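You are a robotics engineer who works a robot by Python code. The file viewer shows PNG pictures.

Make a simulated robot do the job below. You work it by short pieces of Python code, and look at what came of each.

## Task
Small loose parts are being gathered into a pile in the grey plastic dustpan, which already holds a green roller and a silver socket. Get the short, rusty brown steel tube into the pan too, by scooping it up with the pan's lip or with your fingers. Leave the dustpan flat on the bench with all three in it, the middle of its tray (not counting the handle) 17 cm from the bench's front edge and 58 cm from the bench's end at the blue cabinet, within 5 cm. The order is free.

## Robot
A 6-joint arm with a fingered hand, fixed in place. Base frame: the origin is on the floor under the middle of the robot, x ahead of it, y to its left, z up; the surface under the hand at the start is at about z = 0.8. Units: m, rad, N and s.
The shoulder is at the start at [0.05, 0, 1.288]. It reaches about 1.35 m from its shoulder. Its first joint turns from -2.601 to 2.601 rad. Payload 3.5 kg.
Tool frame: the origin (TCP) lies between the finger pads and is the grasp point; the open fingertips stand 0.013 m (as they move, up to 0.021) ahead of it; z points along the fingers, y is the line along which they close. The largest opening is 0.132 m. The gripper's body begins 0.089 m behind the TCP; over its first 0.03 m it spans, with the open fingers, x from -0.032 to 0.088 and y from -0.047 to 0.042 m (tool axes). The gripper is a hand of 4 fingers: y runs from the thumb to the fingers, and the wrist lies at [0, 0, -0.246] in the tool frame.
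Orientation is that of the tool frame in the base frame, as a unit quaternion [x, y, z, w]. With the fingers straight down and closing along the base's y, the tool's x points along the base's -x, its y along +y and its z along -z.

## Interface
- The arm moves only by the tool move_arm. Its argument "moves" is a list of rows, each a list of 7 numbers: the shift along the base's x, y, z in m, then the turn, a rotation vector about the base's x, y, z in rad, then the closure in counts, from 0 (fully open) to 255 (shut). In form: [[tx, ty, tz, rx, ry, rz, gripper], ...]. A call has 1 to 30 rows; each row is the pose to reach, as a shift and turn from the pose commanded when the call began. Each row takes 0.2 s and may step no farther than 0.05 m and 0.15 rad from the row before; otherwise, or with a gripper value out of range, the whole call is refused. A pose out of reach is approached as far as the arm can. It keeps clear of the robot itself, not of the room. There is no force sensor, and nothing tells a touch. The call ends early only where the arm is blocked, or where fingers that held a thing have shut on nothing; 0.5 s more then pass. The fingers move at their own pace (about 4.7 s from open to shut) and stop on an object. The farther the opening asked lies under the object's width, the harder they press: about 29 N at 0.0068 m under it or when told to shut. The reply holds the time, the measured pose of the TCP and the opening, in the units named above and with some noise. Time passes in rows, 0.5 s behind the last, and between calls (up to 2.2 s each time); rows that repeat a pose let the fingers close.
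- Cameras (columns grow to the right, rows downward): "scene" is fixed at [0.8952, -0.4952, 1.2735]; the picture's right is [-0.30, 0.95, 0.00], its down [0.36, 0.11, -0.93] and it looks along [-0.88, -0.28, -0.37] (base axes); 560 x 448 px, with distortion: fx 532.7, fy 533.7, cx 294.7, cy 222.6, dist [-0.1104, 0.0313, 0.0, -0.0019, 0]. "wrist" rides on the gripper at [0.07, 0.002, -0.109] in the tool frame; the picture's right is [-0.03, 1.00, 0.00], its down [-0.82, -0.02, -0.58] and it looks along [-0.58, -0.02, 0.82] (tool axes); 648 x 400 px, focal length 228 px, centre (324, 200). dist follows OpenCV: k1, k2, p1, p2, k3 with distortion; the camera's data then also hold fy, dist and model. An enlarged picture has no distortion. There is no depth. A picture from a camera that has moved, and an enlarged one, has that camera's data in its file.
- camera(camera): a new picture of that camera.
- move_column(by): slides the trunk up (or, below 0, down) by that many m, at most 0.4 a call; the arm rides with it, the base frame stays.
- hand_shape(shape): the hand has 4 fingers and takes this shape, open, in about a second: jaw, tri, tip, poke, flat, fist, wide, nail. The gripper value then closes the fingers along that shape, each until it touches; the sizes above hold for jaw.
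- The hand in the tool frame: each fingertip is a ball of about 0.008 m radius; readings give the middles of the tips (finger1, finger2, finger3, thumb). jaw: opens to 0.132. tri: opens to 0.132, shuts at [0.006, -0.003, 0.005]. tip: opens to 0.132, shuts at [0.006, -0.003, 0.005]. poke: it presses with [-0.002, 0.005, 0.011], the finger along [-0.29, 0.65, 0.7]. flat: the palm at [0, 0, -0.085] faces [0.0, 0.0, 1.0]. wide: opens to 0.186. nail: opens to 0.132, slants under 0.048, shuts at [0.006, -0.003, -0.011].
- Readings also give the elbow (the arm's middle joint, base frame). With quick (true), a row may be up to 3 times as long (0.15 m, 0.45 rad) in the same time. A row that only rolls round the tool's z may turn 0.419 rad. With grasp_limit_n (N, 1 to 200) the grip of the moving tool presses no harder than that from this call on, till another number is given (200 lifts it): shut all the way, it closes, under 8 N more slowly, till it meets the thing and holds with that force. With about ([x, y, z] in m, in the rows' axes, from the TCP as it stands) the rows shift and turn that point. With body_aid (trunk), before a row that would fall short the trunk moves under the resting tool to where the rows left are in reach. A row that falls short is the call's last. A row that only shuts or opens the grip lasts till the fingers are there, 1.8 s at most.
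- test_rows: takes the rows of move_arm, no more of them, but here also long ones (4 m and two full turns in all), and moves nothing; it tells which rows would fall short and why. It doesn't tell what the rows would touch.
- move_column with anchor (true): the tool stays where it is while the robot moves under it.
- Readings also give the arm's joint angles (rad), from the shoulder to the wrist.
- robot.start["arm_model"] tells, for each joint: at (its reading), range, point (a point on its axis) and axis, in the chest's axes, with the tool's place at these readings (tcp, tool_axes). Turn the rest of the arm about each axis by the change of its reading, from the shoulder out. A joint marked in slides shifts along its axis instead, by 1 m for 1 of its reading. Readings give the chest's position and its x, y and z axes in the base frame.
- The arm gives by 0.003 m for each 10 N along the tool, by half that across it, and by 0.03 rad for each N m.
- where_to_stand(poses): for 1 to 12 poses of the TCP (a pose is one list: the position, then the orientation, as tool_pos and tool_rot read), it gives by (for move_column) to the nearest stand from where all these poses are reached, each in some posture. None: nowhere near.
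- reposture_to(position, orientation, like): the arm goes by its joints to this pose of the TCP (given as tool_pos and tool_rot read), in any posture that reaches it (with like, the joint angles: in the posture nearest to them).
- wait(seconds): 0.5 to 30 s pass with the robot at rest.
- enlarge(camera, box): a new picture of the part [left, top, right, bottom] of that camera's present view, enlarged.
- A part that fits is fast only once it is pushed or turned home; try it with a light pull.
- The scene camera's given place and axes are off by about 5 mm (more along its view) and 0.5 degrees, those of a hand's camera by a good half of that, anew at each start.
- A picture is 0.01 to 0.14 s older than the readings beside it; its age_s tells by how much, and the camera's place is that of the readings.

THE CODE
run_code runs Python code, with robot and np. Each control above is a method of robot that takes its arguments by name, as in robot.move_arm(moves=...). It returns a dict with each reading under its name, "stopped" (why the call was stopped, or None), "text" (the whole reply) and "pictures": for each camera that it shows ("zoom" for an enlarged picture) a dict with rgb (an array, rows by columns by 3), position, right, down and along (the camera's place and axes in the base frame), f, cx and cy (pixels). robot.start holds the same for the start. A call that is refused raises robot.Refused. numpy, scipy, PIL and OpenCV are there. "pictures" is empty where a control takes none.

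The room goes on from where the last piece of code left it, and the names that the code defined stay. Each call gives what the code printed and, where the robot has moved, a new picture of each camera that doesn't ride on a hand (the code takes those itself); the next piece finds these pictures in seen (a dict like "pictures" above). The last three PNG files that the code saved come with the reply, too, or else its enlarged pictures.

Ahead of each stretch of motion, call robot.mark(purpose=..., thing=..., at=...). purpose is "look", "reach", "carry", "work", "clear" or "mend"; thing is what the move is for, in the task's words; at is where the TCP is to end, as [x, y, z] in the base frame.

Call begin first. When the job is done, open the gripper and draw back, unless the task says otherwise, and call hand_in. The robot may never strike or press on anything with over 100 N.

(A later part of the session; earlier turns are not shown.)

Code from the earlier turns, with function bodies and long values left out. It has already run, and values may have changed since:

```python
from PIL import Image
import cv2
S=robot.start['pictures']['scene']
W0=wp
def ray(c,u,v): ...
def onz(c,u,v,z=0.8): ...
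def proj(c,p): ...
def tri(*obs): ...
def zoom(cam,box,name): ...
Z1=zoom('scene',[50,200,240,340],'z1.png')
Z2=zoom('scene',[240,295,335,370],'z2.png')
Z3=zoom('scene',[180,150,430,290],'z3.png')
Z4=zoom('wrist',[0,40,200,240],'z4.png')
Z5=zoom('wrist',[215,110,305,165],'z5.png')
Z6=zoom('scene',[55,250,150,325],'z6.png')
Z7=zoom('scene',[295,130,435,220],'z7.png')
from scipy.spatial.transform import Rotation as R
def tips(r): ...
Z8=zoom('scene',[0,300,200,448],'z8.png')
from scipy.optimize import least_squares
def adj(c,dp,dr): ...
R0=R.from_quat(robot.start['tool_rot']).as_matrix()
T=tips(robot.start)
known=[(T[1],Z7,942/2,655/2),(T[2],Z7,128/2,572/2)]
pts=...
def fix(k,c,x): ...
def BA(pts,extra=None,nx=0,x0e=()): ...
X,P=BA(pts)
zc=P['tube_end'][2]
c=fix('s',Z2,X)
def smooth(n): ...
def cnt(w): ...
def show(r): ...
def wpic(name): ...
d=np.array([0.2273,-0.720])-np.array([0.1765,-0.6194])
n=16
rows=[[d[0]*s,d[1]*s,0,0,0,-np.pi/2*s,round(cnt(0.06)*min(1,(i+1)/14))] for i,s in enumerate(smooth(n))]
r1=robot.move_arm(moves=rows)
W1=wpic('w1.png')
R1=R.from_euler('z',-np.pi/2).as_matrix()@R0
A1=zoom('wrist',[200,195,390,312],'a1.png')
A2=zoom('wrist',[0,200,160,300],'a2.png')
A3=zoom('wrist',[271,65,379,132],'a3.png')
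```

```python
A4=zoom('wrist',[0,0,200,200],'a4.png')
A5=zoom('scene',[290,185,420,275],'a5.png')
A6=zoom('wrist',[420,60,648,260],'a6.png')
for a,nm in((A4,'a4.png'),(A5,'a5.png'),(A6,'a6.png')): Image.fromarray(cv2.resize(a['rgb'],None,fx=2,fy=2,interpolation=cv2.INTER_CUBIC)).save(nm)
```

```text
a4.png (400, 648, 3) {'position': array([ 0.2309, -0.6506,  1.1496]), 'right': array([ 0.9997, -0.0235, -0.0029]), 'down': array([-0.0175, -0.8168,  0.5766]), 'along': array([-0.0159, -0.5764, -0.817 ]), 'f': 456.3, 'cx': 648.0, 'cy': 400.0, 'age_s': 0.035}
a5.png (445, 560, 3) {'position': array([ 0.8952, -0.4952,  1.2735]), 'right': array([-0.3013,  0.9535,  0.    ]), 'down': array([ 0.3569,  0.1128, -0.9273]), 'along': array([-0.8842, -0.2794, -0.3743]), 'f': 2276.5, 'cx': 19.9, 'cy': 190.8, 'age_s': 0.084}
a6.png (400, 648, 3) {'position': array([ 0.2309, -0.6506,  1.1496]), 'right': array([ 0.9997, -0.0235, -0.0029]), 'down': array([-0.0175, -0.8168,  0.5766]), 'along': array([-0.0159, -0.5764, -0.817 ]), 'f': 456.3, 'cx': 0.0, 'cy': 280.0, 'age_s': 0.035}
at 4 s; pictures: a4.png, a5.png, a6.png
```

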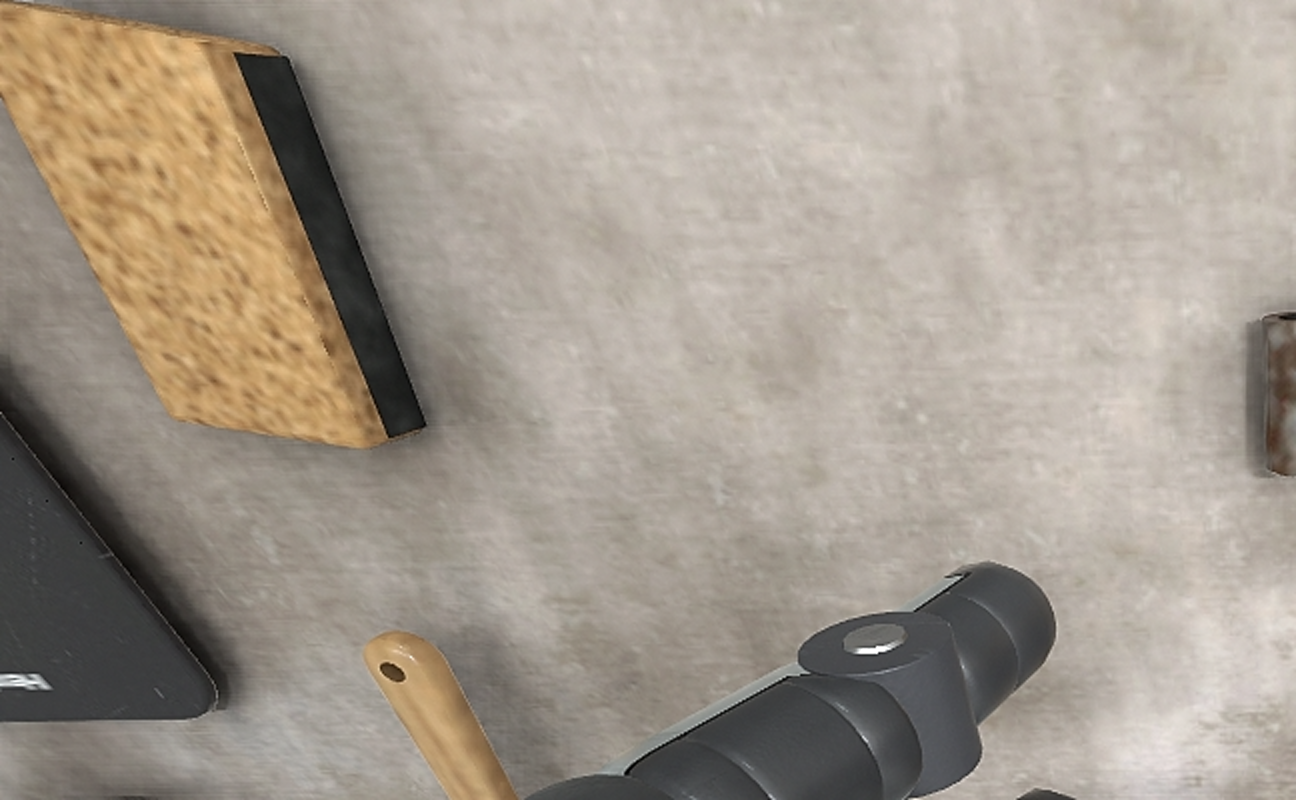

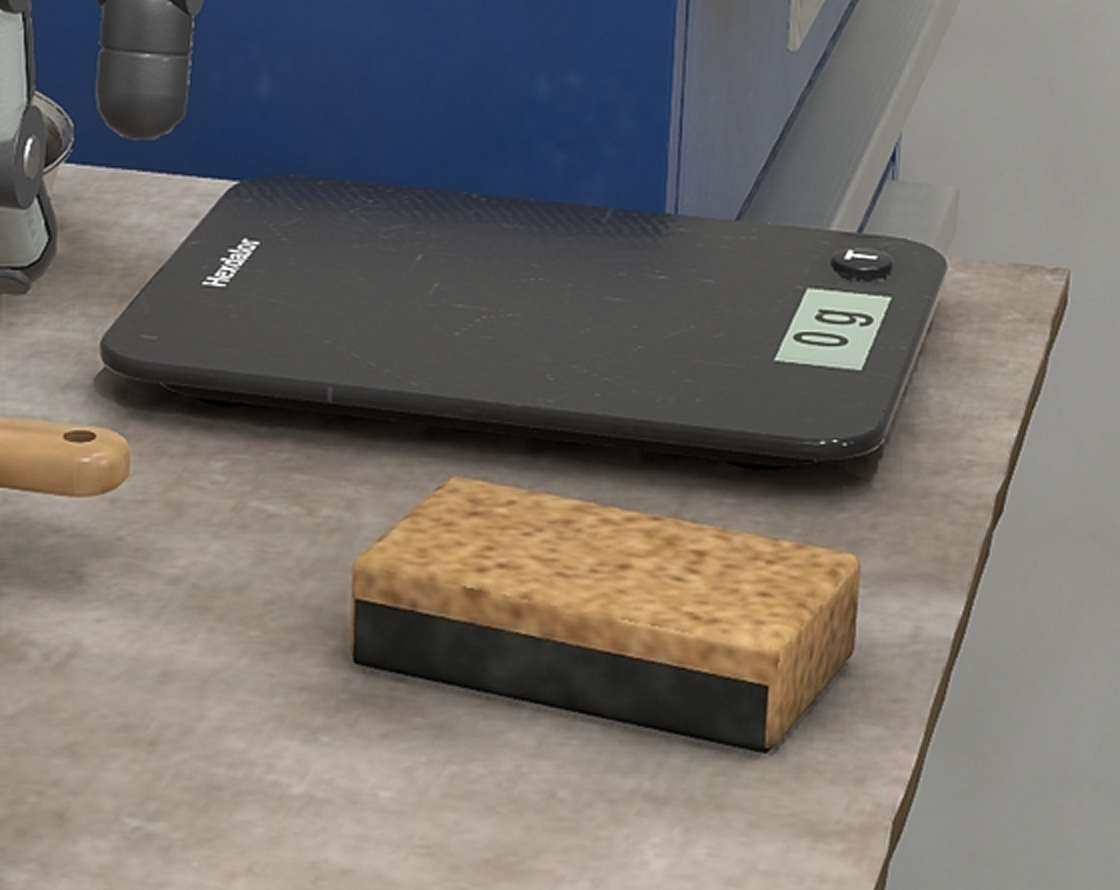

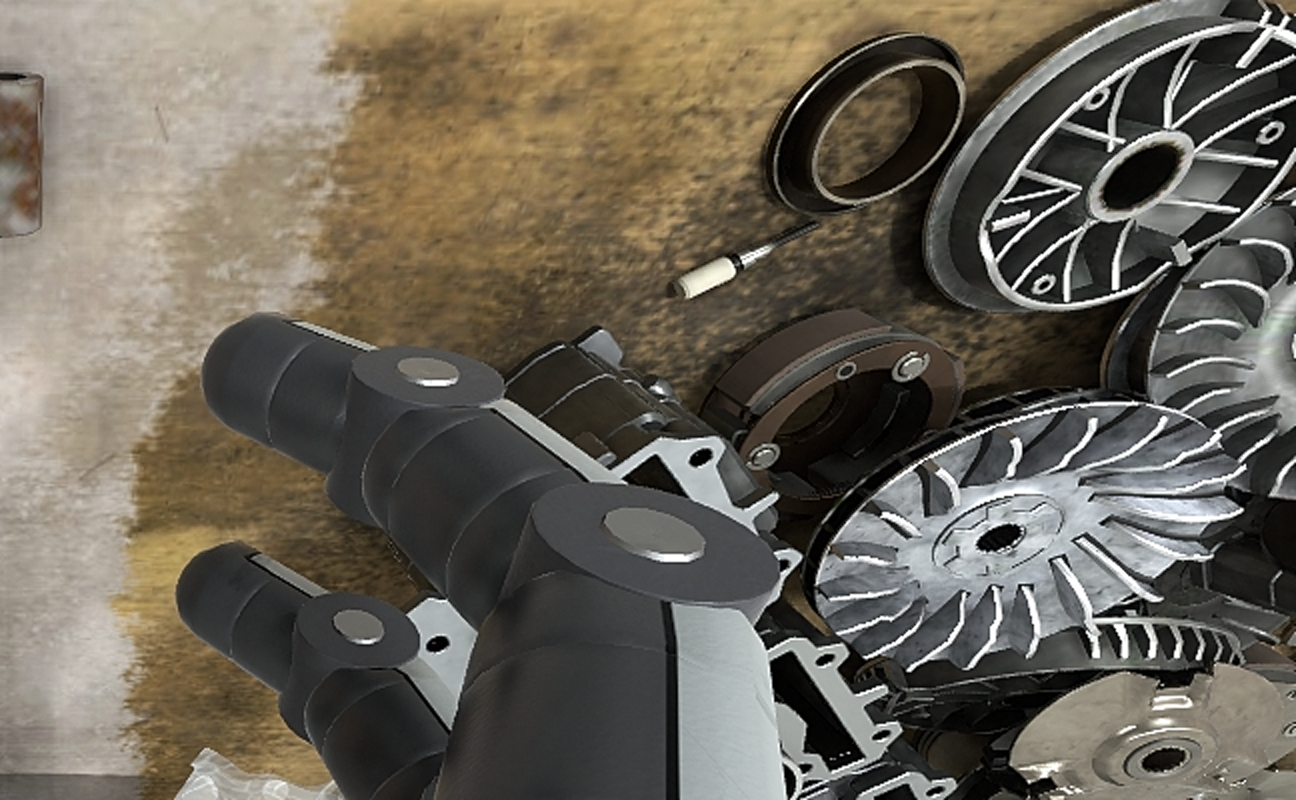

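```python
pts['tube_end'].append((R1,A3,325,86))
pts['pbb'].append((R1,A1,802/2,87/2))
pts['pbt'].append((R1,A1,795/2,202/2))
pts['hole'].append((R1,A1,1190/2,530/2))
pts['pbt_far']=[('s',Z6,46,108),(R1,A1,818/2,722/2)]
pts['lip_far']=[('s',Z1,244,150),(R1,A1,250/2,607/2)]
pts['roller']=[('s',Z6,373.5,115.5),(R1,A1,580/2,537/2)]
pts['socket']=[('s',Z6,448,124),(R1,A1,568/2,485/2)]
pts['blk1']=[('s',A5,354/2,662/2),(R1,A4,426/2,427/2)]
pts['blk2']=[('s',A5,767/2,750/2),(R1,A4,289/2,56/2)]
pts['blk3']=[('s',A5,768/2,686/2),(R1,A4,234/2,53/2)]
pts['brush']=[('s',A5,80/2,436/2),(R1,A4,392/2,672/2)]
pts['scratch']=[('s',Z2,231,382),(R1,A3,560,155)]
pts['cylhole']=[('s',Z8,446,209),(R1,A6,700/2,457/2)]
del pts['cylhole']
X,P=BA(pts)
zt=np.mean([P[k][2] for k in('pbb','blk1','blk2','scratch')]);print('table',zt)
print('end wrist',[onz(fix(R1,A2,X),u/2,v/2,zt)[:2] for u,v in[(368,492),(503,616)]])
print('end scene',[onz(fix('s',Z3,X),u,v,zt)[:2] for u,v in [(523,199),(495,196),(280,173),(120,156)]])
print('front wrist',[onz(fix(R0,W0,X),u/2,v/2,zt)[:2] for u,v in [(692,10),(686,250),(680,450)]])
print('front scene',[onz(fix('s',S,X),u/2,v/2,zt)[:2] for u,v in [(829,420),(775,600),(706,812)]])
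print('pan',[onz(fix('s',Z1,X),u,v,zt)[:2] for u,v in [(387,341),(48,281),(244,150),(533,192)]])
c=fix(R1,A3,X);zc=P['tube_end'][2]
print('tube',[onz(c,u,v,zc) for u,v in[(267,88),(384,87),(275,311),(382,309)]])
c=fix(R1,A1,X)
for (u,v1,v2,z) in [(820,450,525,0.835),(900,452,533,0.838),(1000,458,533,0.843),(1060,461,543,0.845),(1150,470,543,0.85)]:
    print('handle',onz(c,u/2,v1/2,z),onz(c,u/2,v2/2,z))
c=fix('s',Z8,X)
print('cyl', onz(c,487,360,zt), onz(c,490,320,zt))
print('cyl wrist',onz(fix(R1,A6,X),600/2,328/2,zt),onz(fix(R1,A6,X),505/2,380/2,zt))
```

```text
cost 7.194363568329207 cal [ 0.0034  0.0005  0.0072 -0.0037  0.0009  0.0011 -0.0016  0.0001 -0.0002
 -0.0022 -0.0069 -0.0019]
tube_end [ 0.2314 -0.6974  0.8144]
pbb [ 0.2124 -0.9198  0.8025]
pbt [ 0.2117 -0.9202  0.8491]
hole [ 0.3236 -1.0409  0.8611]
pbt_far [ 0.2101 -1.1617  0.8489]
lip_far [-0.0036 -1.1617  0.8008]
roller [ 0.1301 -1.1003  0.8167]
socket [ 0.1299 -1.071   0.8179]
blk1 [-0.0878 -0.7284  0.8006]
blk2 [-0.067  -0.6239  0.8017]
blk3 [-0.0682 -0.6243  0.8179]
brush [-0.1163 -0.8073  0.8396]
scratch [ 0.286  -0.7149  0.8019]
table 0.8016605023554962
end wrist [array([-0.4252, -1.0637]), array([-0.4262, -1.1222])]
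end scene [array([-0.4167, -0.5898]), array([-0.4173, -0.6219]), array([-0.422 , -0.8844]), array([-0.4253, -1.0997])]
front wrist [array([ 0.0791, -0.59  ]), array([ 0.2189, -0.5902]), array([ 0.4228, -0.5915])]
front scene [array([-0.4125, -0.5882]), array([ 0.0646, -0.5875]), array([ 0.3527, -0.5892])]
pan [array([ 0.2114, -0.9201]), array([ 0.2112, -1.1639]), array([-0.0026, -1.1613]), array([-0.0007, -0.9198])]
tube [array([ 0.2186, -0.698 ,  0.8144]), array([ 0.2443, -0.6984,  0.8144]), array([ 0.2185, -0.7459,  0.8144]), array([ 0.2442, -0.7459,  0.8144])]
handle [ 0.2147 -1.0343  0.835 ] [ 0.2135 -1.0709  0.835 ]
handle [ 0.2392 -1.0321  0.838 ] [ 0.2391 -1.0715  0.838 ]
handle [ 0.2691 -1.0294  0.843 ] [ 0.2704 -1.0654  0.843 ]
handle [ 0.2869 -1.0287  0.845 ] [ 0.2892 -1.0681  0.845 ]
handle [ 0.3128 -1.0271  0.85  ] [ 0.316  -1.0619  0.85  ]
cyl [ 0.4599 -0.793   0.8017] [ 0.4362 -0.8049  0.8017]
cyl wrist [ 0.4659 -0.7933  0.8017] [ 0.4349 -0.8149  0.8017]
at 4 s; pictures: none, as the robot has not moved
```

```python
robot.mark(purpose='reach',thing='rusty brown steel tube',at=[0.231,-0.722,0.818])
r2=robot.move_column(by=-0.2235);show(r2)
W2=wpic('w2.png');print({k:v for k,v in W2.items() if k!='rgb'})
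B1=zoom('scene',[240,285,335,360],'b1.png')
```

```text
time: 6.8
tool_pos: [0.2264, -0.7203, 0.8182]
tool_rot: [0.706, 0.708, -0.001, -0.001]
grip_width: 0.0598
shape: jaw
fingertips: [[0.0183, 0.0376, 0.0047], [-0.0185, 0.0385, 0.0053], [-0.0172, -0.0378, 0.0047], [0.0185, -0.0373, 0.0049]]
joint angles: [1.328, 0.0, 0.131, 0.131, -0.003, -1.573, -1.33]
elbow: [0.2065, -0.6226, 1.0677]
trunk travel left (down, up): [-0.73, 0.24]
chest position: [-0.0003, -0.0006, 1.0643]
chest axes: [[1.0, 0.0, 0.0], [0.0, 1.0, 0.0], [0.0, 0.0, 1.0]]
{'position': array([ 0.2297, -0.6507,  0.9267]), 'right': array([ 0.9997, -0.0233, -0.0047]), 'down': array([-0.0163, -0.8171,  0.5763]), 'along': array([-0.0171, -0.576 , -0.8173]), 'f': 228.2, 'cx': 324.0, 'cy': 200.0, 'age_s': 0.045}
b1.png (445, 560, 3) {'position': array([ 0.8952, -0.4952,  1.2735]), 'right': array([-0.3013,  0.9535,  0.    ]), 'down': array([ 0.3569,  0.1128, -0.9273]), 'along': array([-0.8842, -0.2794, -0.3743]), 'f': 3112.7, 'cx': 321.8, 'cy': -363.6, 'age_s': 0.062}
at 7 s; pictures: scene, w2.png, b1.png
```

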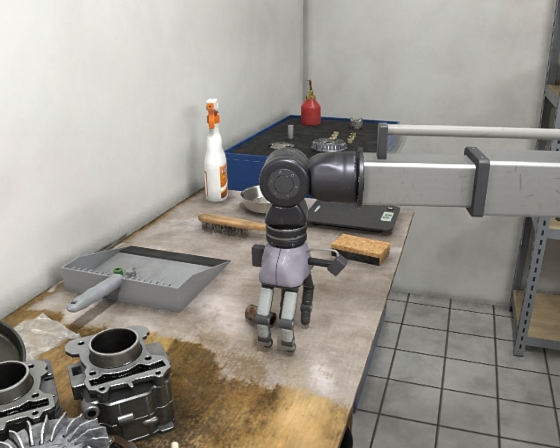

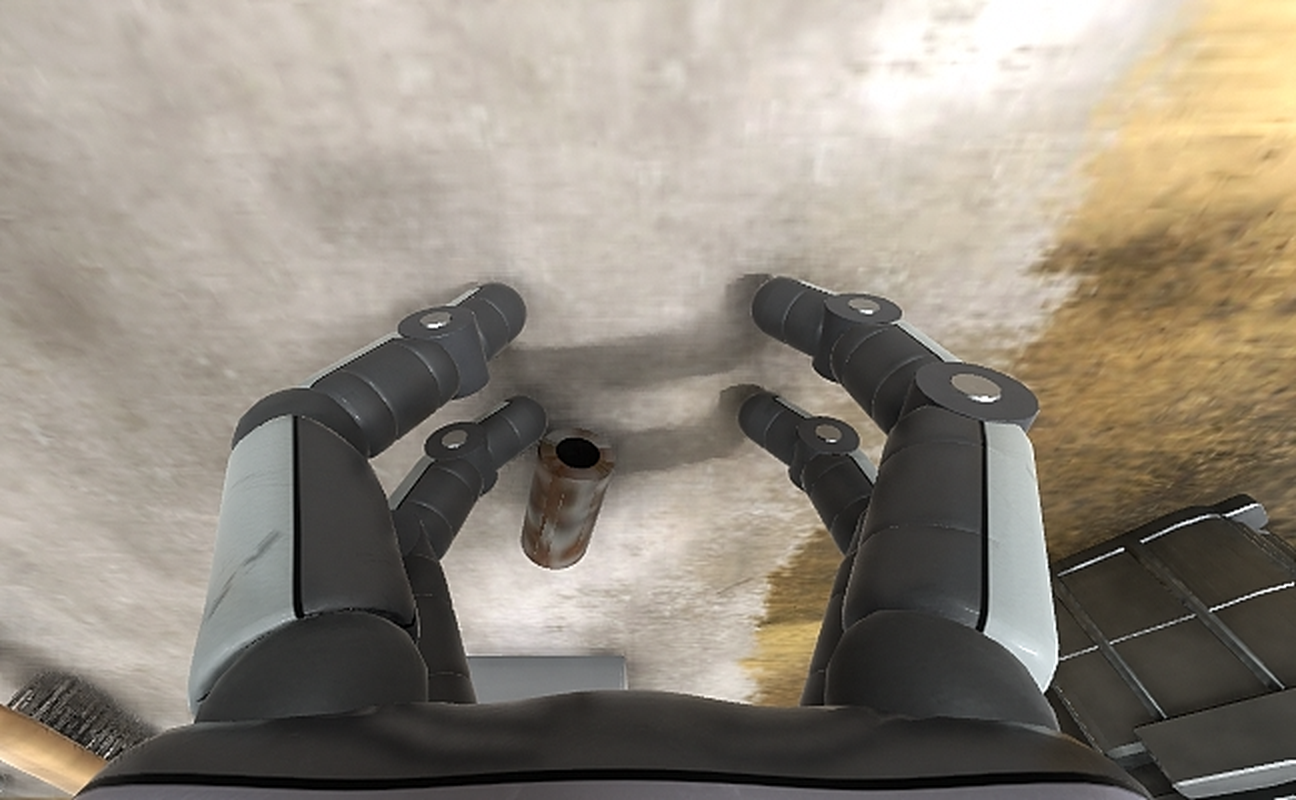

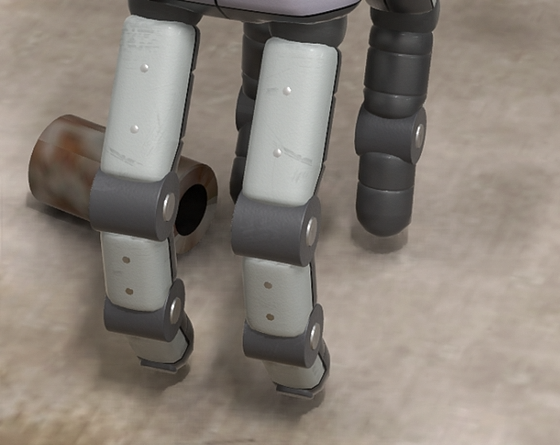

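```python
B2=zoom('wrist',[215,190,375,290],'b2.png')
B3=zoom('scene',[230,280,325,355],'b3.png')
B4=zoom('wrist',[215,190,375,290],'b4.png')
for a,nm in((B2,'b2.png'),(B3,'b3.png'),(B4,'b4.png')): Image.fromarray(cv2.resize(a['rgb'],None,fx=2,fy=2,interpolation=cv2.INTER_CUBIC)).save(nm)
```

```text
b2.png (400, 648, 3) {'position': array([ 0.2297, -0.6507,  0.9267]), 'right': array([ 0.9997, -0.0233, -0.0047]), 'down': array([-0.0163, -0.8171,  0.5763]), 'along': array([-0.0171, -0.576 , -0.8173]), 'f': 912.7, 'cx': 440.0, 'cy': 40.0, 'age_s': 0.045}
b3.png (445, 560, 3) {'position': array([ 0.8952, -0.4952,  1.2735]), 'right': array([-0.3013,  0.9535,  0.    ]), 'down': array([ 0.3569,  0.1128, -0.9273]), 'along': array([-0.8842, -0.2794, -0.3743]), 'f': 3115.6, 'cx': 380.8, 'cy': -334.8, 'age_s': 0.062}
b4.png (400, 648, 3) {'position': array([ 0.2297, -0.6507,  0.9267]), 'right': array([ 0.9997, -0.0233, -0.0047]), 'down': array([-0.0163, -0.8171,  0.5763]), 'along': array([-0.0171, -0.576 , -0.8173]), 'f': 912.7, 'cx': 440.0, 'cy': 40.0, 'age_s': 0.045}
at 7 s; pictures: b2.png, b3.png, b4.png
```

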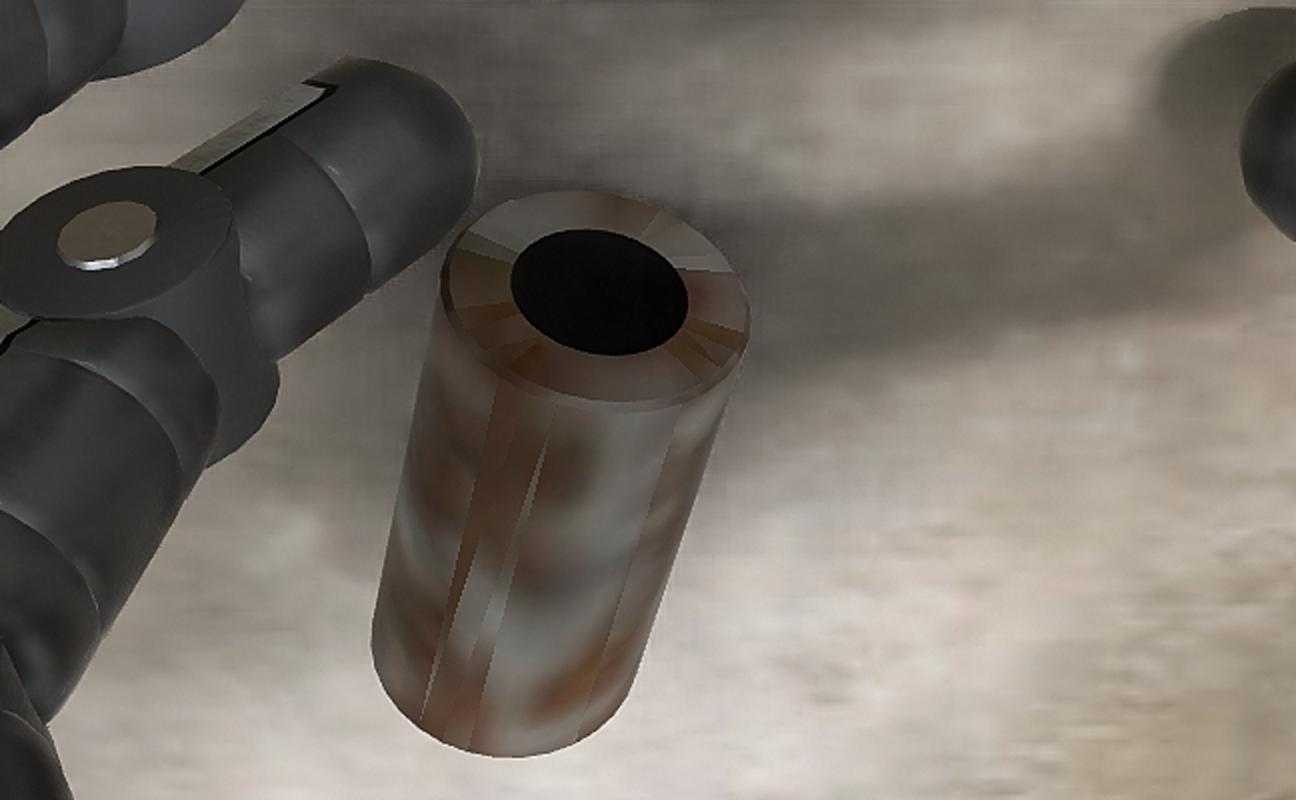

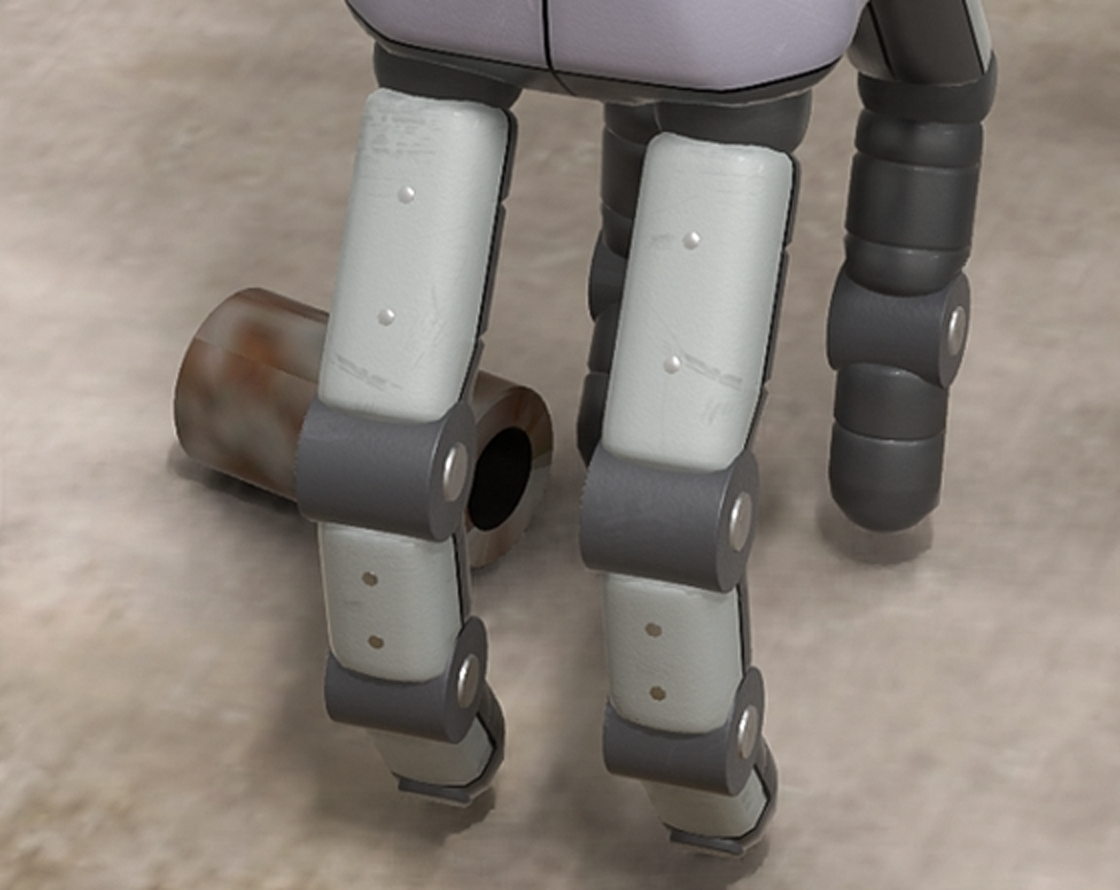

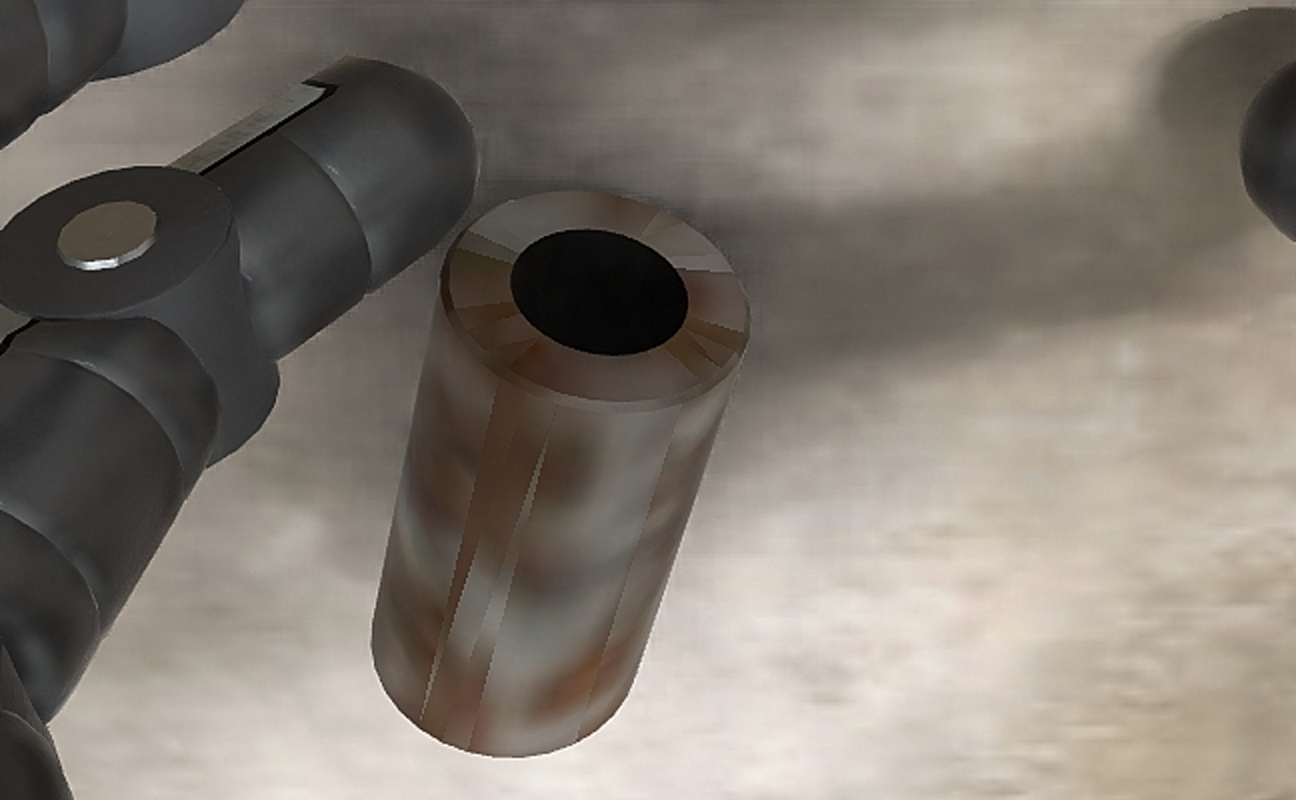

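```python
pts['tube_end2']=[('s',B3,501/2,478/2),(R1,B2,600/2,292/2)]
known.append((np.array([0.2268-0.0375,-0.7202+0.018,0.818-0.005]),B3,885/2,478/2))
X,P=BA(pts)
cw=fix(R1,B2,X);cs=fix('s',B3,X)
def circ(e,yaw,rad=0.0128):
    a=np.array([np.sin(yaw),-np.cos(yaw),0]);b=np.array([np.cos(yaw),np.sin(yaw),0])
    return [e+rad*(np.cos(t)*b+np.sin(t)*np.array([0,0,1])) for t in np.linspace(0,2*np.pi,240)]
e=P['tube_end2']
def res(x):
    yaw,L=x;a=np.array([np.sin(yaw),-np.cos(yaw),0]);r=[]
    C=circ(e+L*a,yaw)
    for c,ob in((cw,[(373,660),(400,712),(470,752),(540,755),(600,727),(627,695)]),(cs,[(250,288),(205,322),(180,370),(175,410),(185,445)])):
        pp=np.array([proj(c,p) for p in C])*2
        r+=[np.min(np.linalg.norm(pp-o,axis=1)) for o in ob]
    return r
s=least_squares(res,[-0.25,0.048],diff_step=0.01);print(s.x,np.round(s.fun,1))
yaw,L=s.x;ctr=e+L/2*np.array([np.sin(yaw),-np.cos(yaw),0]);print('centre',ctr,np.degrees(yaw))
cur=np.array([0.2268,-0.7202])
def clearance(p,th,half):
    out=[]
    for sx in(-1,1):
        for sy in(-1,1):
            q=p+R.from_euler('z',th).as_matrix()[:2,:2]@[sx*half,sy*0.018]-ctr[:2]
            q=R.from_euler('z',-yaw).as_matrix()[:2,:2]@q
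            out.append(np.linalg.norm(np.maximum(np.abs(q)-[0.013,0.024],0))-0.008)
    return min(out)
for s_ in np.linspace(0,1,9): print(s_,round(clearance(cur+(ctr[:2]-cur)*s_,yaw*s_,0.0375),4))
```

```text
cost 7.77669289489958 cal [ 0.0027  0.0007  0.0072 -0.0032  0.0006  0.0016 -0.0014  0.0001  0.0006
 -0.002  -0.0075 -0.0018]
tube_end [ 0.2312 -0.6973  0.8143]
pbb [ 0.2122 -0.9195  0.8022]
pbt [ 0.2115 -0.9199  0.8487]
hole [ 0.3234 -1.0407  0.8607]
pbt_far [ 0.21   -1.1615  0.8485]
lip_far [-0.0038 -1.1617  0.8003]
roller [ 0.13   -1.1001  0.8163]
socket [ 0.1297 -1.0708  0.8175]
blk1 [-0.0872 -0.7282  0.8007]
blk2 [-0.0663 -0.6239  0.8019]
blk3 [-0.0675 -0.6243  0.8181]
brush [-0.1158 -0.807   0.8395]
scratch [ 0.2858 -0.7147  0.8018]
tube_end2 [ 0.2039 -0.7545  0.8127]
[-0.2996  0.0476] [2.8 2.7 0.8 1.4 1.  0.9 1.8 1.9 0.2 0.8 1.6]
centre [ 0.1969 -0.7772  0.8127] -17.16351368677871
0.0 0.0044
0.125 0.0013
0.25 0.0027
0.375 0.0052
0.5 0.0075
0.625 0.0098
0.75 0.0121
0.875 0.0143
1.0 0.0165
at 7 s; pictures: none, as the robot has not moved
```

```python
robot.mark(purpose='mend',thing='rusty brown steel tube',at=[float(ctr[0]),float(ctr[1]),0.818])
d=ctr[:2]-cur;cp=np.array([-0.02,0.0])
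rows=[]
for s_ in smooth(7):
    p=2*s_*(1-s_)*cp+s_*s_*d; th=yaw*min(1,s_*1.3)
    print(round(clearance(cur+p,th,0.0375),4),end=' ')
    rows.append([p[0],p[1],0,0,0,th,139])
r3=robot.move_arm(moves=rows);show(r3)
W3=wpic('w3.png')
B5=zoom('scene',[210,270,305,345],'b5.png')
```

```text
0.0057 0.009 0.0129 0.0159 0.0146 0.0158 0.0165 time: 8.7
tool_pos: [0.1973, -0.7767, 0.8184]
tool_rot: [0.804, 0.595, -0.001, -0.002]
grip_width: 0.0598
shape: jaw
fingertips: [[0.0183, 0.0376, 0.0047], [-0.0185, 0.0385, 0.0053], [-0.0172, -0.0378, 0.0047], [0.0185, -0.0373, 0.0049]]
joint angles: [1.382, 0.0, 0.155, 0.155, -0.002, -1.574, -1.089]
elbow: [0.1753, -0.6829, 1.0627]
joints allow a turn about the tool's z of: [4.014, -1.92]
trunk travel left (down, up): [-0.73, 0.24]
chest position: [-0.0003, -0.0006, 1.0642]
chest axes: [[1.0, 0.0, 0.0], [0.0, 1.0, 0.0], [0.0, 0.0, 1.0]]
b5.png (445, 560, 3) {'position': array([ 0.8952, -0.4952,  1.2735]), 'right': array([-0.3013,  0.9535,  0.    ]), 'down': array([ 0.3569,  0.1128, -0.9273]), 'along': array([-0.8842, -0.2794, -0.3743]), 'f': 3118.4, 'cx': 499.1, 'cy': -276.4, 'age_s': 0.112}
at 9 s; pictures: scene, w3.png, b5.png
```

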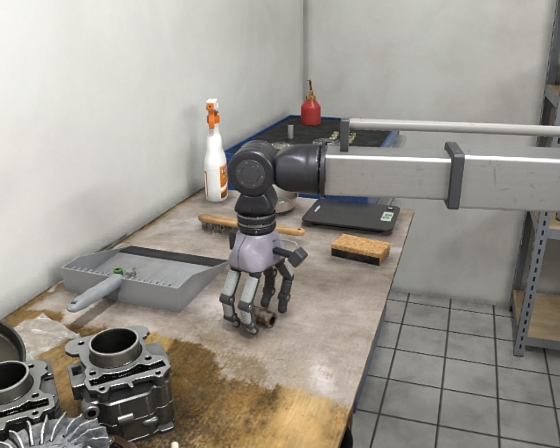

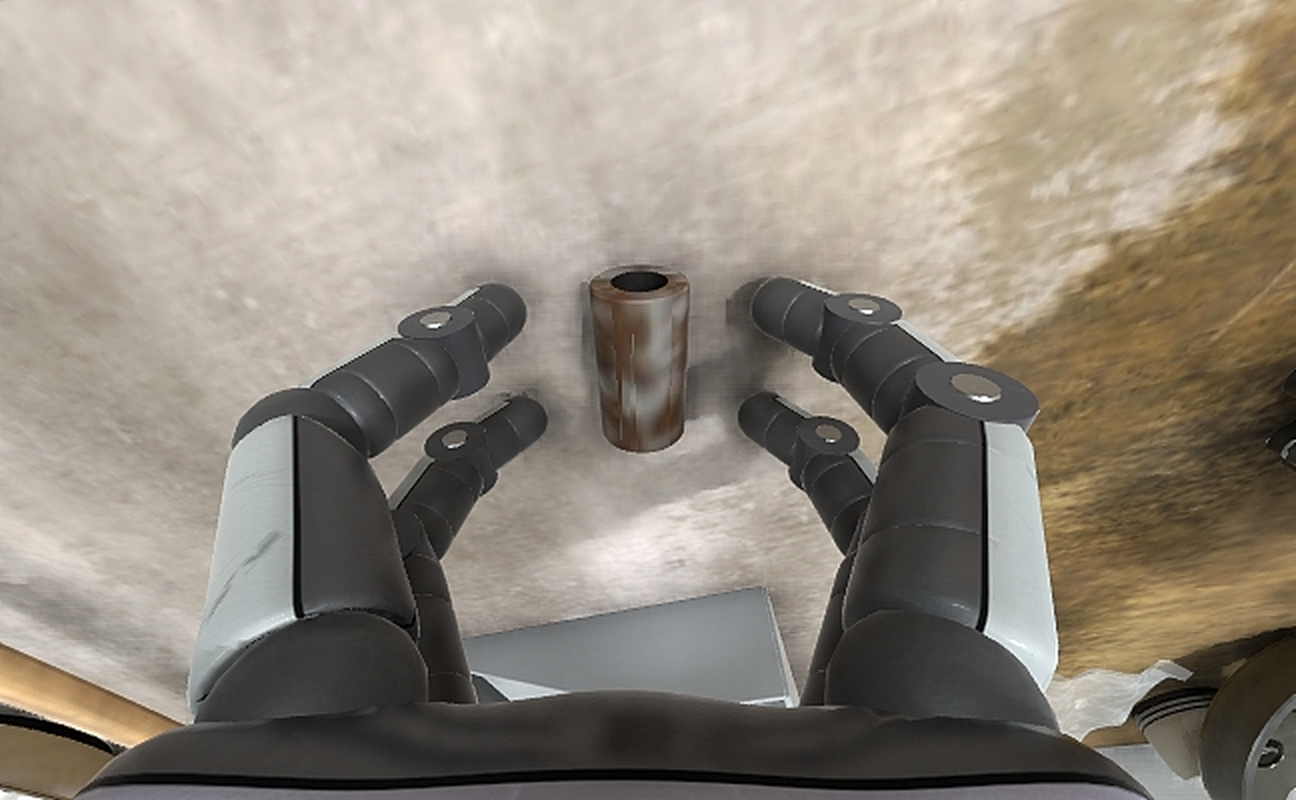

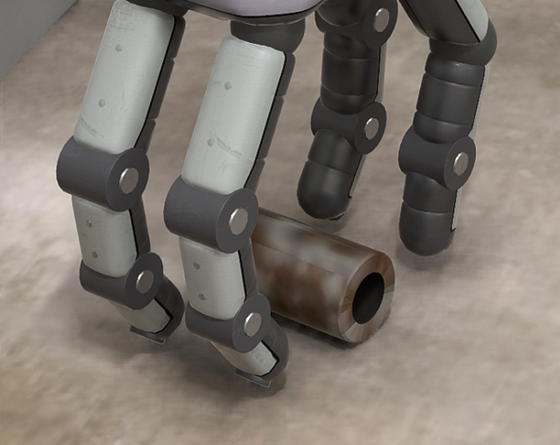

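```python
robot.mark(purpose='reach',thing='rusty brown steel tube',at=[float(ctr[0]),float(ctr[1]),0.818])
r4=robot.move_arm(moves=[[0,0,0,0,0,0,255]],grasp_limit_n=16);show(r4)
W4=wpic('w4.png')
B5=zoom('scene',[210,270,305,345],'b5.png')
```

```text
time: 10.9
tool_pos: [0.1968, -0.7769, 0.8183]
tool_rot: [0.805, 0.593, 0.0, -0.001]
grip_width: 0.0213
shape: jaw
fingertips: [[0.0175, 0.0182, 0.0051], [-0.0181, 0.0181, 0.0054], [-0.0179, -0.0177, 0.0055], [0.0183, -0.0165, 0.0052]]
joint angles: [1.384, 0.0, 0.155, 0.155, -0.002, -1.574, -1.08]
elbow: [0.1753, -0.6829, 1.0627]
joints allow a turn about the tool's z of: [4.014, -1.92]
trunk travel left (down, up): [-0.73, 0.24]
chest position: [-0.0003, -0.0007, 1.0642]
chest axes: [[1.0, 0.0, 0.0], [0.0, 1.0, 0.0001], [0.0, -0.0001, 1.0]]
b5.png (445, 560, 3) {'position': array([ 0.8952, -0.4952,  1.2735]), 'right': array([-0.3013,  0.9535,  0.    ]), 'down': array([ 0.3569,  0.1128, -0.9273]), 'along': array([-0.8842, -0.2794, -0.3743]), 'f': 3118.4, 'cx': 499.1, 'cy': -276.4, 'age_s': 0.096}
at 11 s; pictures: scene, w4.png, b5.png
```

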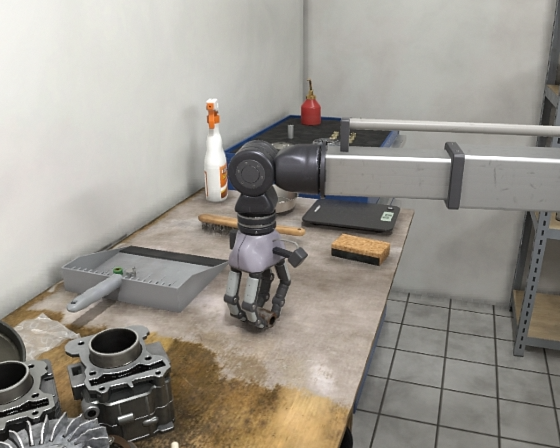

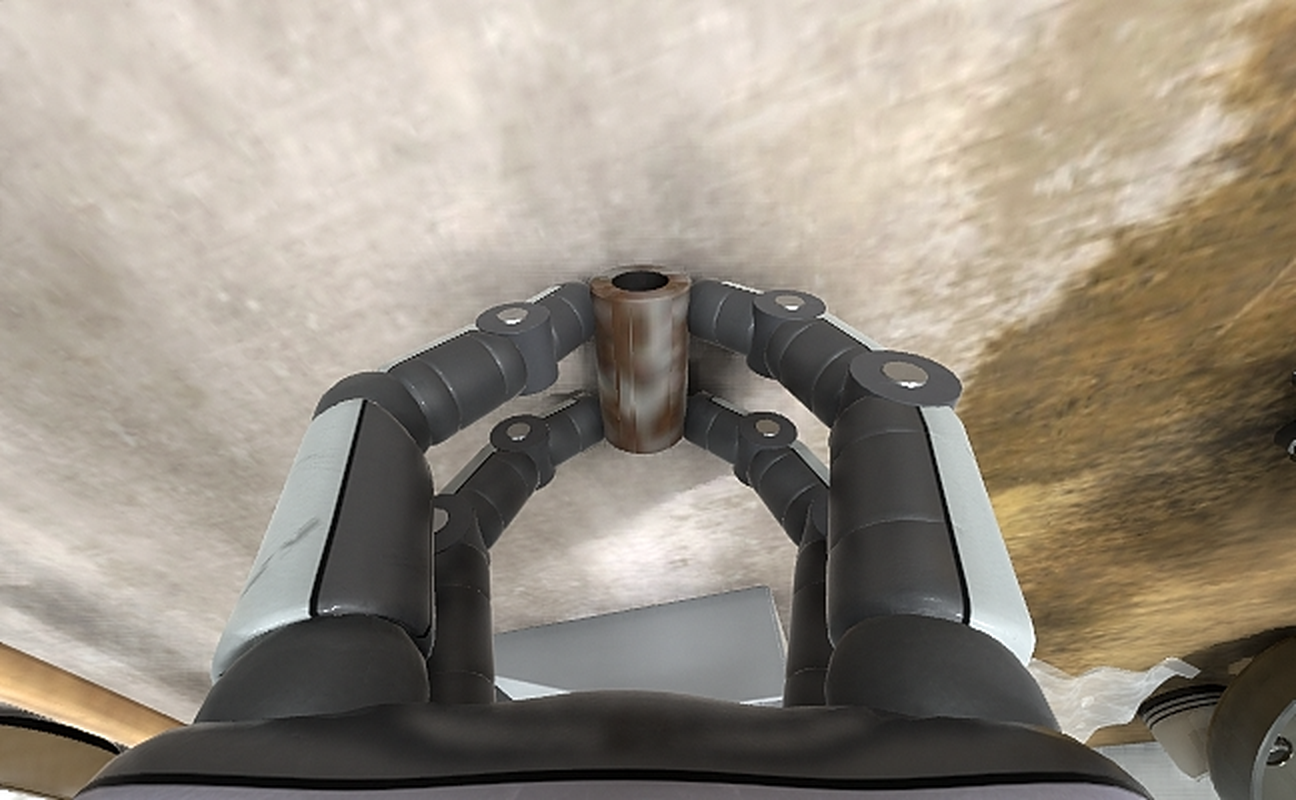

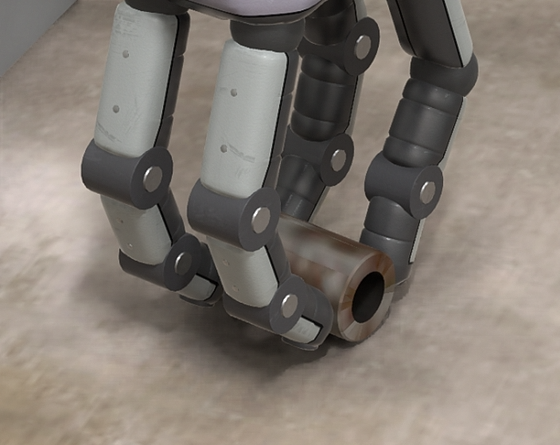

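```python
place=np.array([0.132,-1.012])
robot.mark(purpose='carry',thing='rusty brown steel tube',at=[0.132,-1.012,0.821])
r5=robot.move_column(by=0.08);print(r5['tool_pos'],r5['grip_width'],r5['stopped'])
W5=wpic('w5.png')
if r5['grip_width']>0.017 and not r5['stopped']:
    d=place-ctr[:2]; dth=np.radians(-11)-yaw
    r6=robot.move_arm(moves=[[d[0]*s_,d[1]*s_,0,0,0,dth*s_,255] for s_ in smooth(12)]);show(r6)
    W6=wpic('w6.png')
    C1=zoom('scene',[50,180,240,330],'c1.png')
```

```text
[0.1968, -0.7776, 0.8989] 0.0213 None
time: 15.2
tool_pos: [0.1316, -1.0117, 0.8976]
tool_rot: [0.772, 0.635, -0.001, 0.002]
grip_width: 0.0213
shape: jaw
fingertips: [[0.0175, 0.0182, 0.0051], [-0.0181, 0.0181, 0.0054], [-0.0171, -0.0167, 0.0051], [0.0183, -0.0165, 0.0052]]
joint angles: [1.489, 0.0, 0.267, 0.267, 0.0, -1.567, -1.293]
elbow: [0.1263, -0.9119, 1.1461]
joints allow a turn about the tool's z of: [4.189, -1.571]
trunk travel left (down, up): [-0.81, 0.16]
chest position: [-0.0001, -0.0, 1.1448]
chest axes: [[1.0, 0.0, 0.0], [0.0, 1.0, 0.0], [0.0, 0.0, 1.0]]
c1.png (445, 560, 3) {'position': array([ 0.8952, -0.4952,  1.2735]), 'right': array([-0.3013,  0.9535,  0.    ]), 'down': array([ 0.3569,  0.1128, -0.9273]), 'along': array([-0.8842, -0.2794, -0.3743]), 'f': 1522.1, 'cx': 716.3, 'cy': 127.6, 'age_s': 0.08}
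at 15 s; pictures: scene, w5.png, w6.png, c1.png
```

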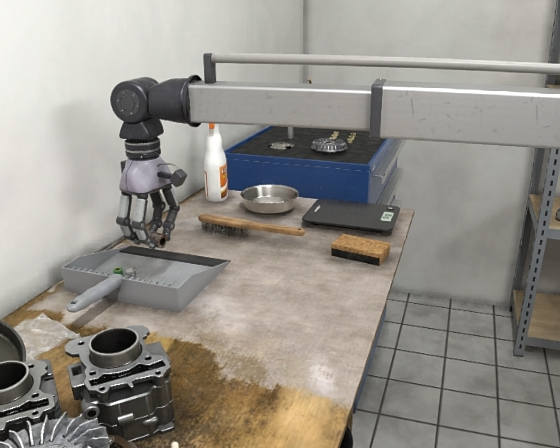

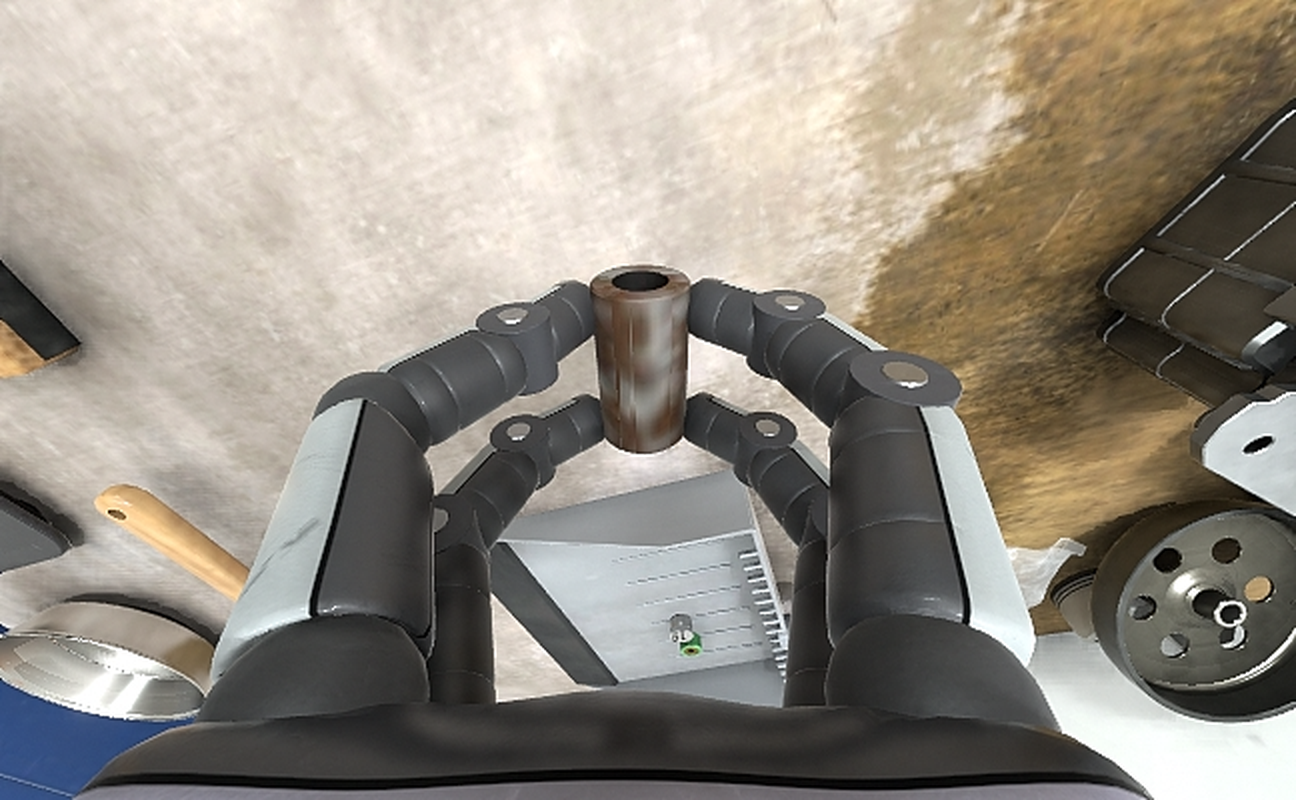

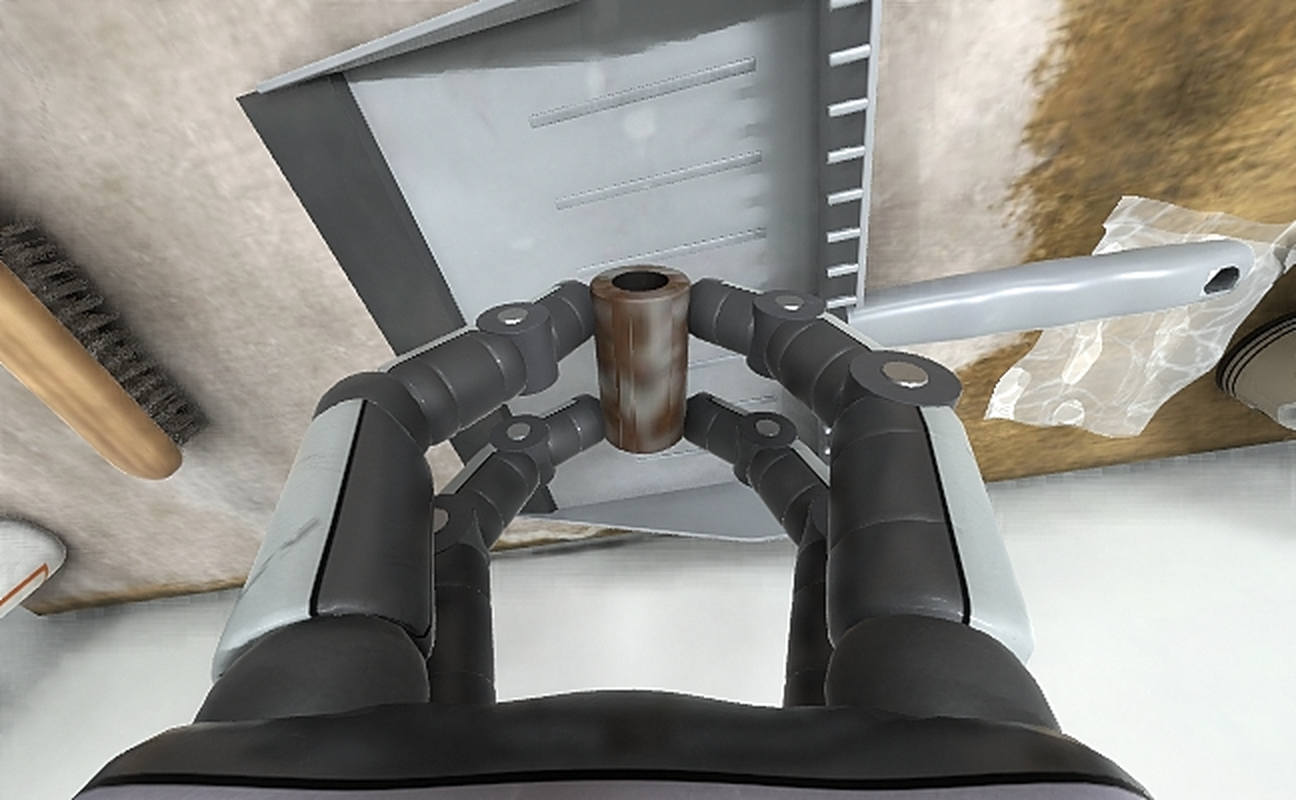

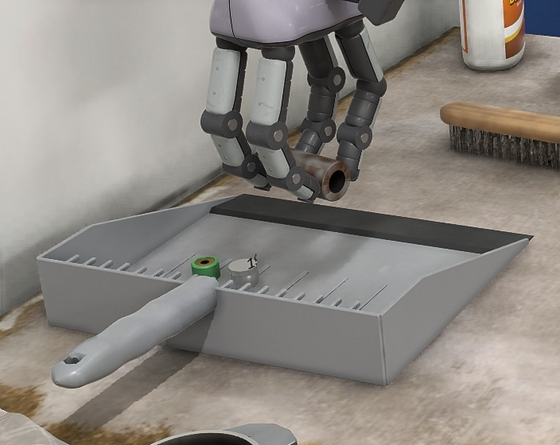

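```python
R6=R.from_euler('z',np.radians(-11)).as_matrix()@R1
C2=zoom('wrist',[410,80,648,220],'c2.png')
C3=zoom('wrist',[240,10,450,140],'c3.png')
for a,nm in((C2,'c2.png'),(C3,'c3.png')): Image.fromarray(cv2.resize(a['rgb'],None,fx=2,fy=2,interpolation=cv2.INTER_CUBIC)).save(nm)
pts['hole'].append((R6,W6,1221/2,279/2))
pts['lip_near']=[('s',Z1,533,192),(R6,W6,237/2,98/2)]
pts['rib1a']=[(R1,A1,449/2,260/2),(R6,W6,531/2,122/2),('s',C1,387,285)]
pts['rib1b']=[(R1,A1,728/2,257/2),(R6,W6,755/2,64/2)]
pts['rib2a']=[(R1,A1,464/2,327/2),(R6,W6,556/2,205/2)]
pts['rib2b']=[(R1,A1,733/2,325/2),(R6,W6,761/2,156/2)]
X,P=BA(pts)
print('bench far corner',onz(fix(R6,W6,X),40/2,615/2,0.8005))
```

```text
c2.png (400, 648, 3) {'position': array([ 0.148 , -0.9431,  1.0062]), 'right': array([ 0.9751, -0.2217,  0.0003]), 'down': array([-0.1807, -0.7942,  0.5802]), 'along': array([-0.1284, -0.5657, -0.8145]), 'f': 621.2, 'cx': -234.2, 'cy': 336.1, 'age_s': 0.03}
c3.png (400, 648, 3) {'position': array([ 0.148 , -0.9431,  1.0062]), 'right': array([ 0.9751, -0.2217,  0.0003]), 'down': array([-0.1807, -0.7942,  0.5802]), 'along': array([-0.1284, -0.5657, -0.8145]), 'f': 702.1, 'cx': 259.4, 'cy': 584.6, 'age_s': 0.03}
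cost 214.24938697087322 cal [-0.0016 -0.0131  0.0075 -0.0059 -0.0035 -0.0184 -0.0047  0.0055  0.0025
  0.0086 -0.0039  0.0213]
tube_end [ 0.2312 -0.6981  0.8162]
pbb [ 0.207  -0.918   0.8047]
pbt [ 0.2066 -0.9181  0.8511]
hole [ 0.3141 -1.0432  0.8625]
pbt_far [ 0.201 -1.156  0.851]
lip_far [-0.011  -1.1528  0.8029]
roller [ 0.1233 -1.0937  0.8193]
socket [ 0.1238 -1.0645  0.8206]
blk1 [-0.0889 -0.723   0.7999]
blk2 [-0.0654 -0.6189  0.8014]
blk3 [-0.0666 -0.6193  0.8175]
brush [-0.1187 -0.8012  0.8391]
scratch [ 0.2851 -0.7163  0.8048]
tube_end2 [ 0.2075 -0.751   0.8174]
lip_near [-0.0022 -0.9183  0.7986]
rib1a [ 0.11   -0.9535  0.8229]
rib1b [ 0.1838 -0.9546  0.8293]
rib2a [ 0.1102 -0.9776  0.8329]
rib2b [ 0.1829 -0.9802  0.8302]
bench far corner [-0.4387 -1.1856  0.8005]
at 15 s; pictures: c2.png, c3.png
```

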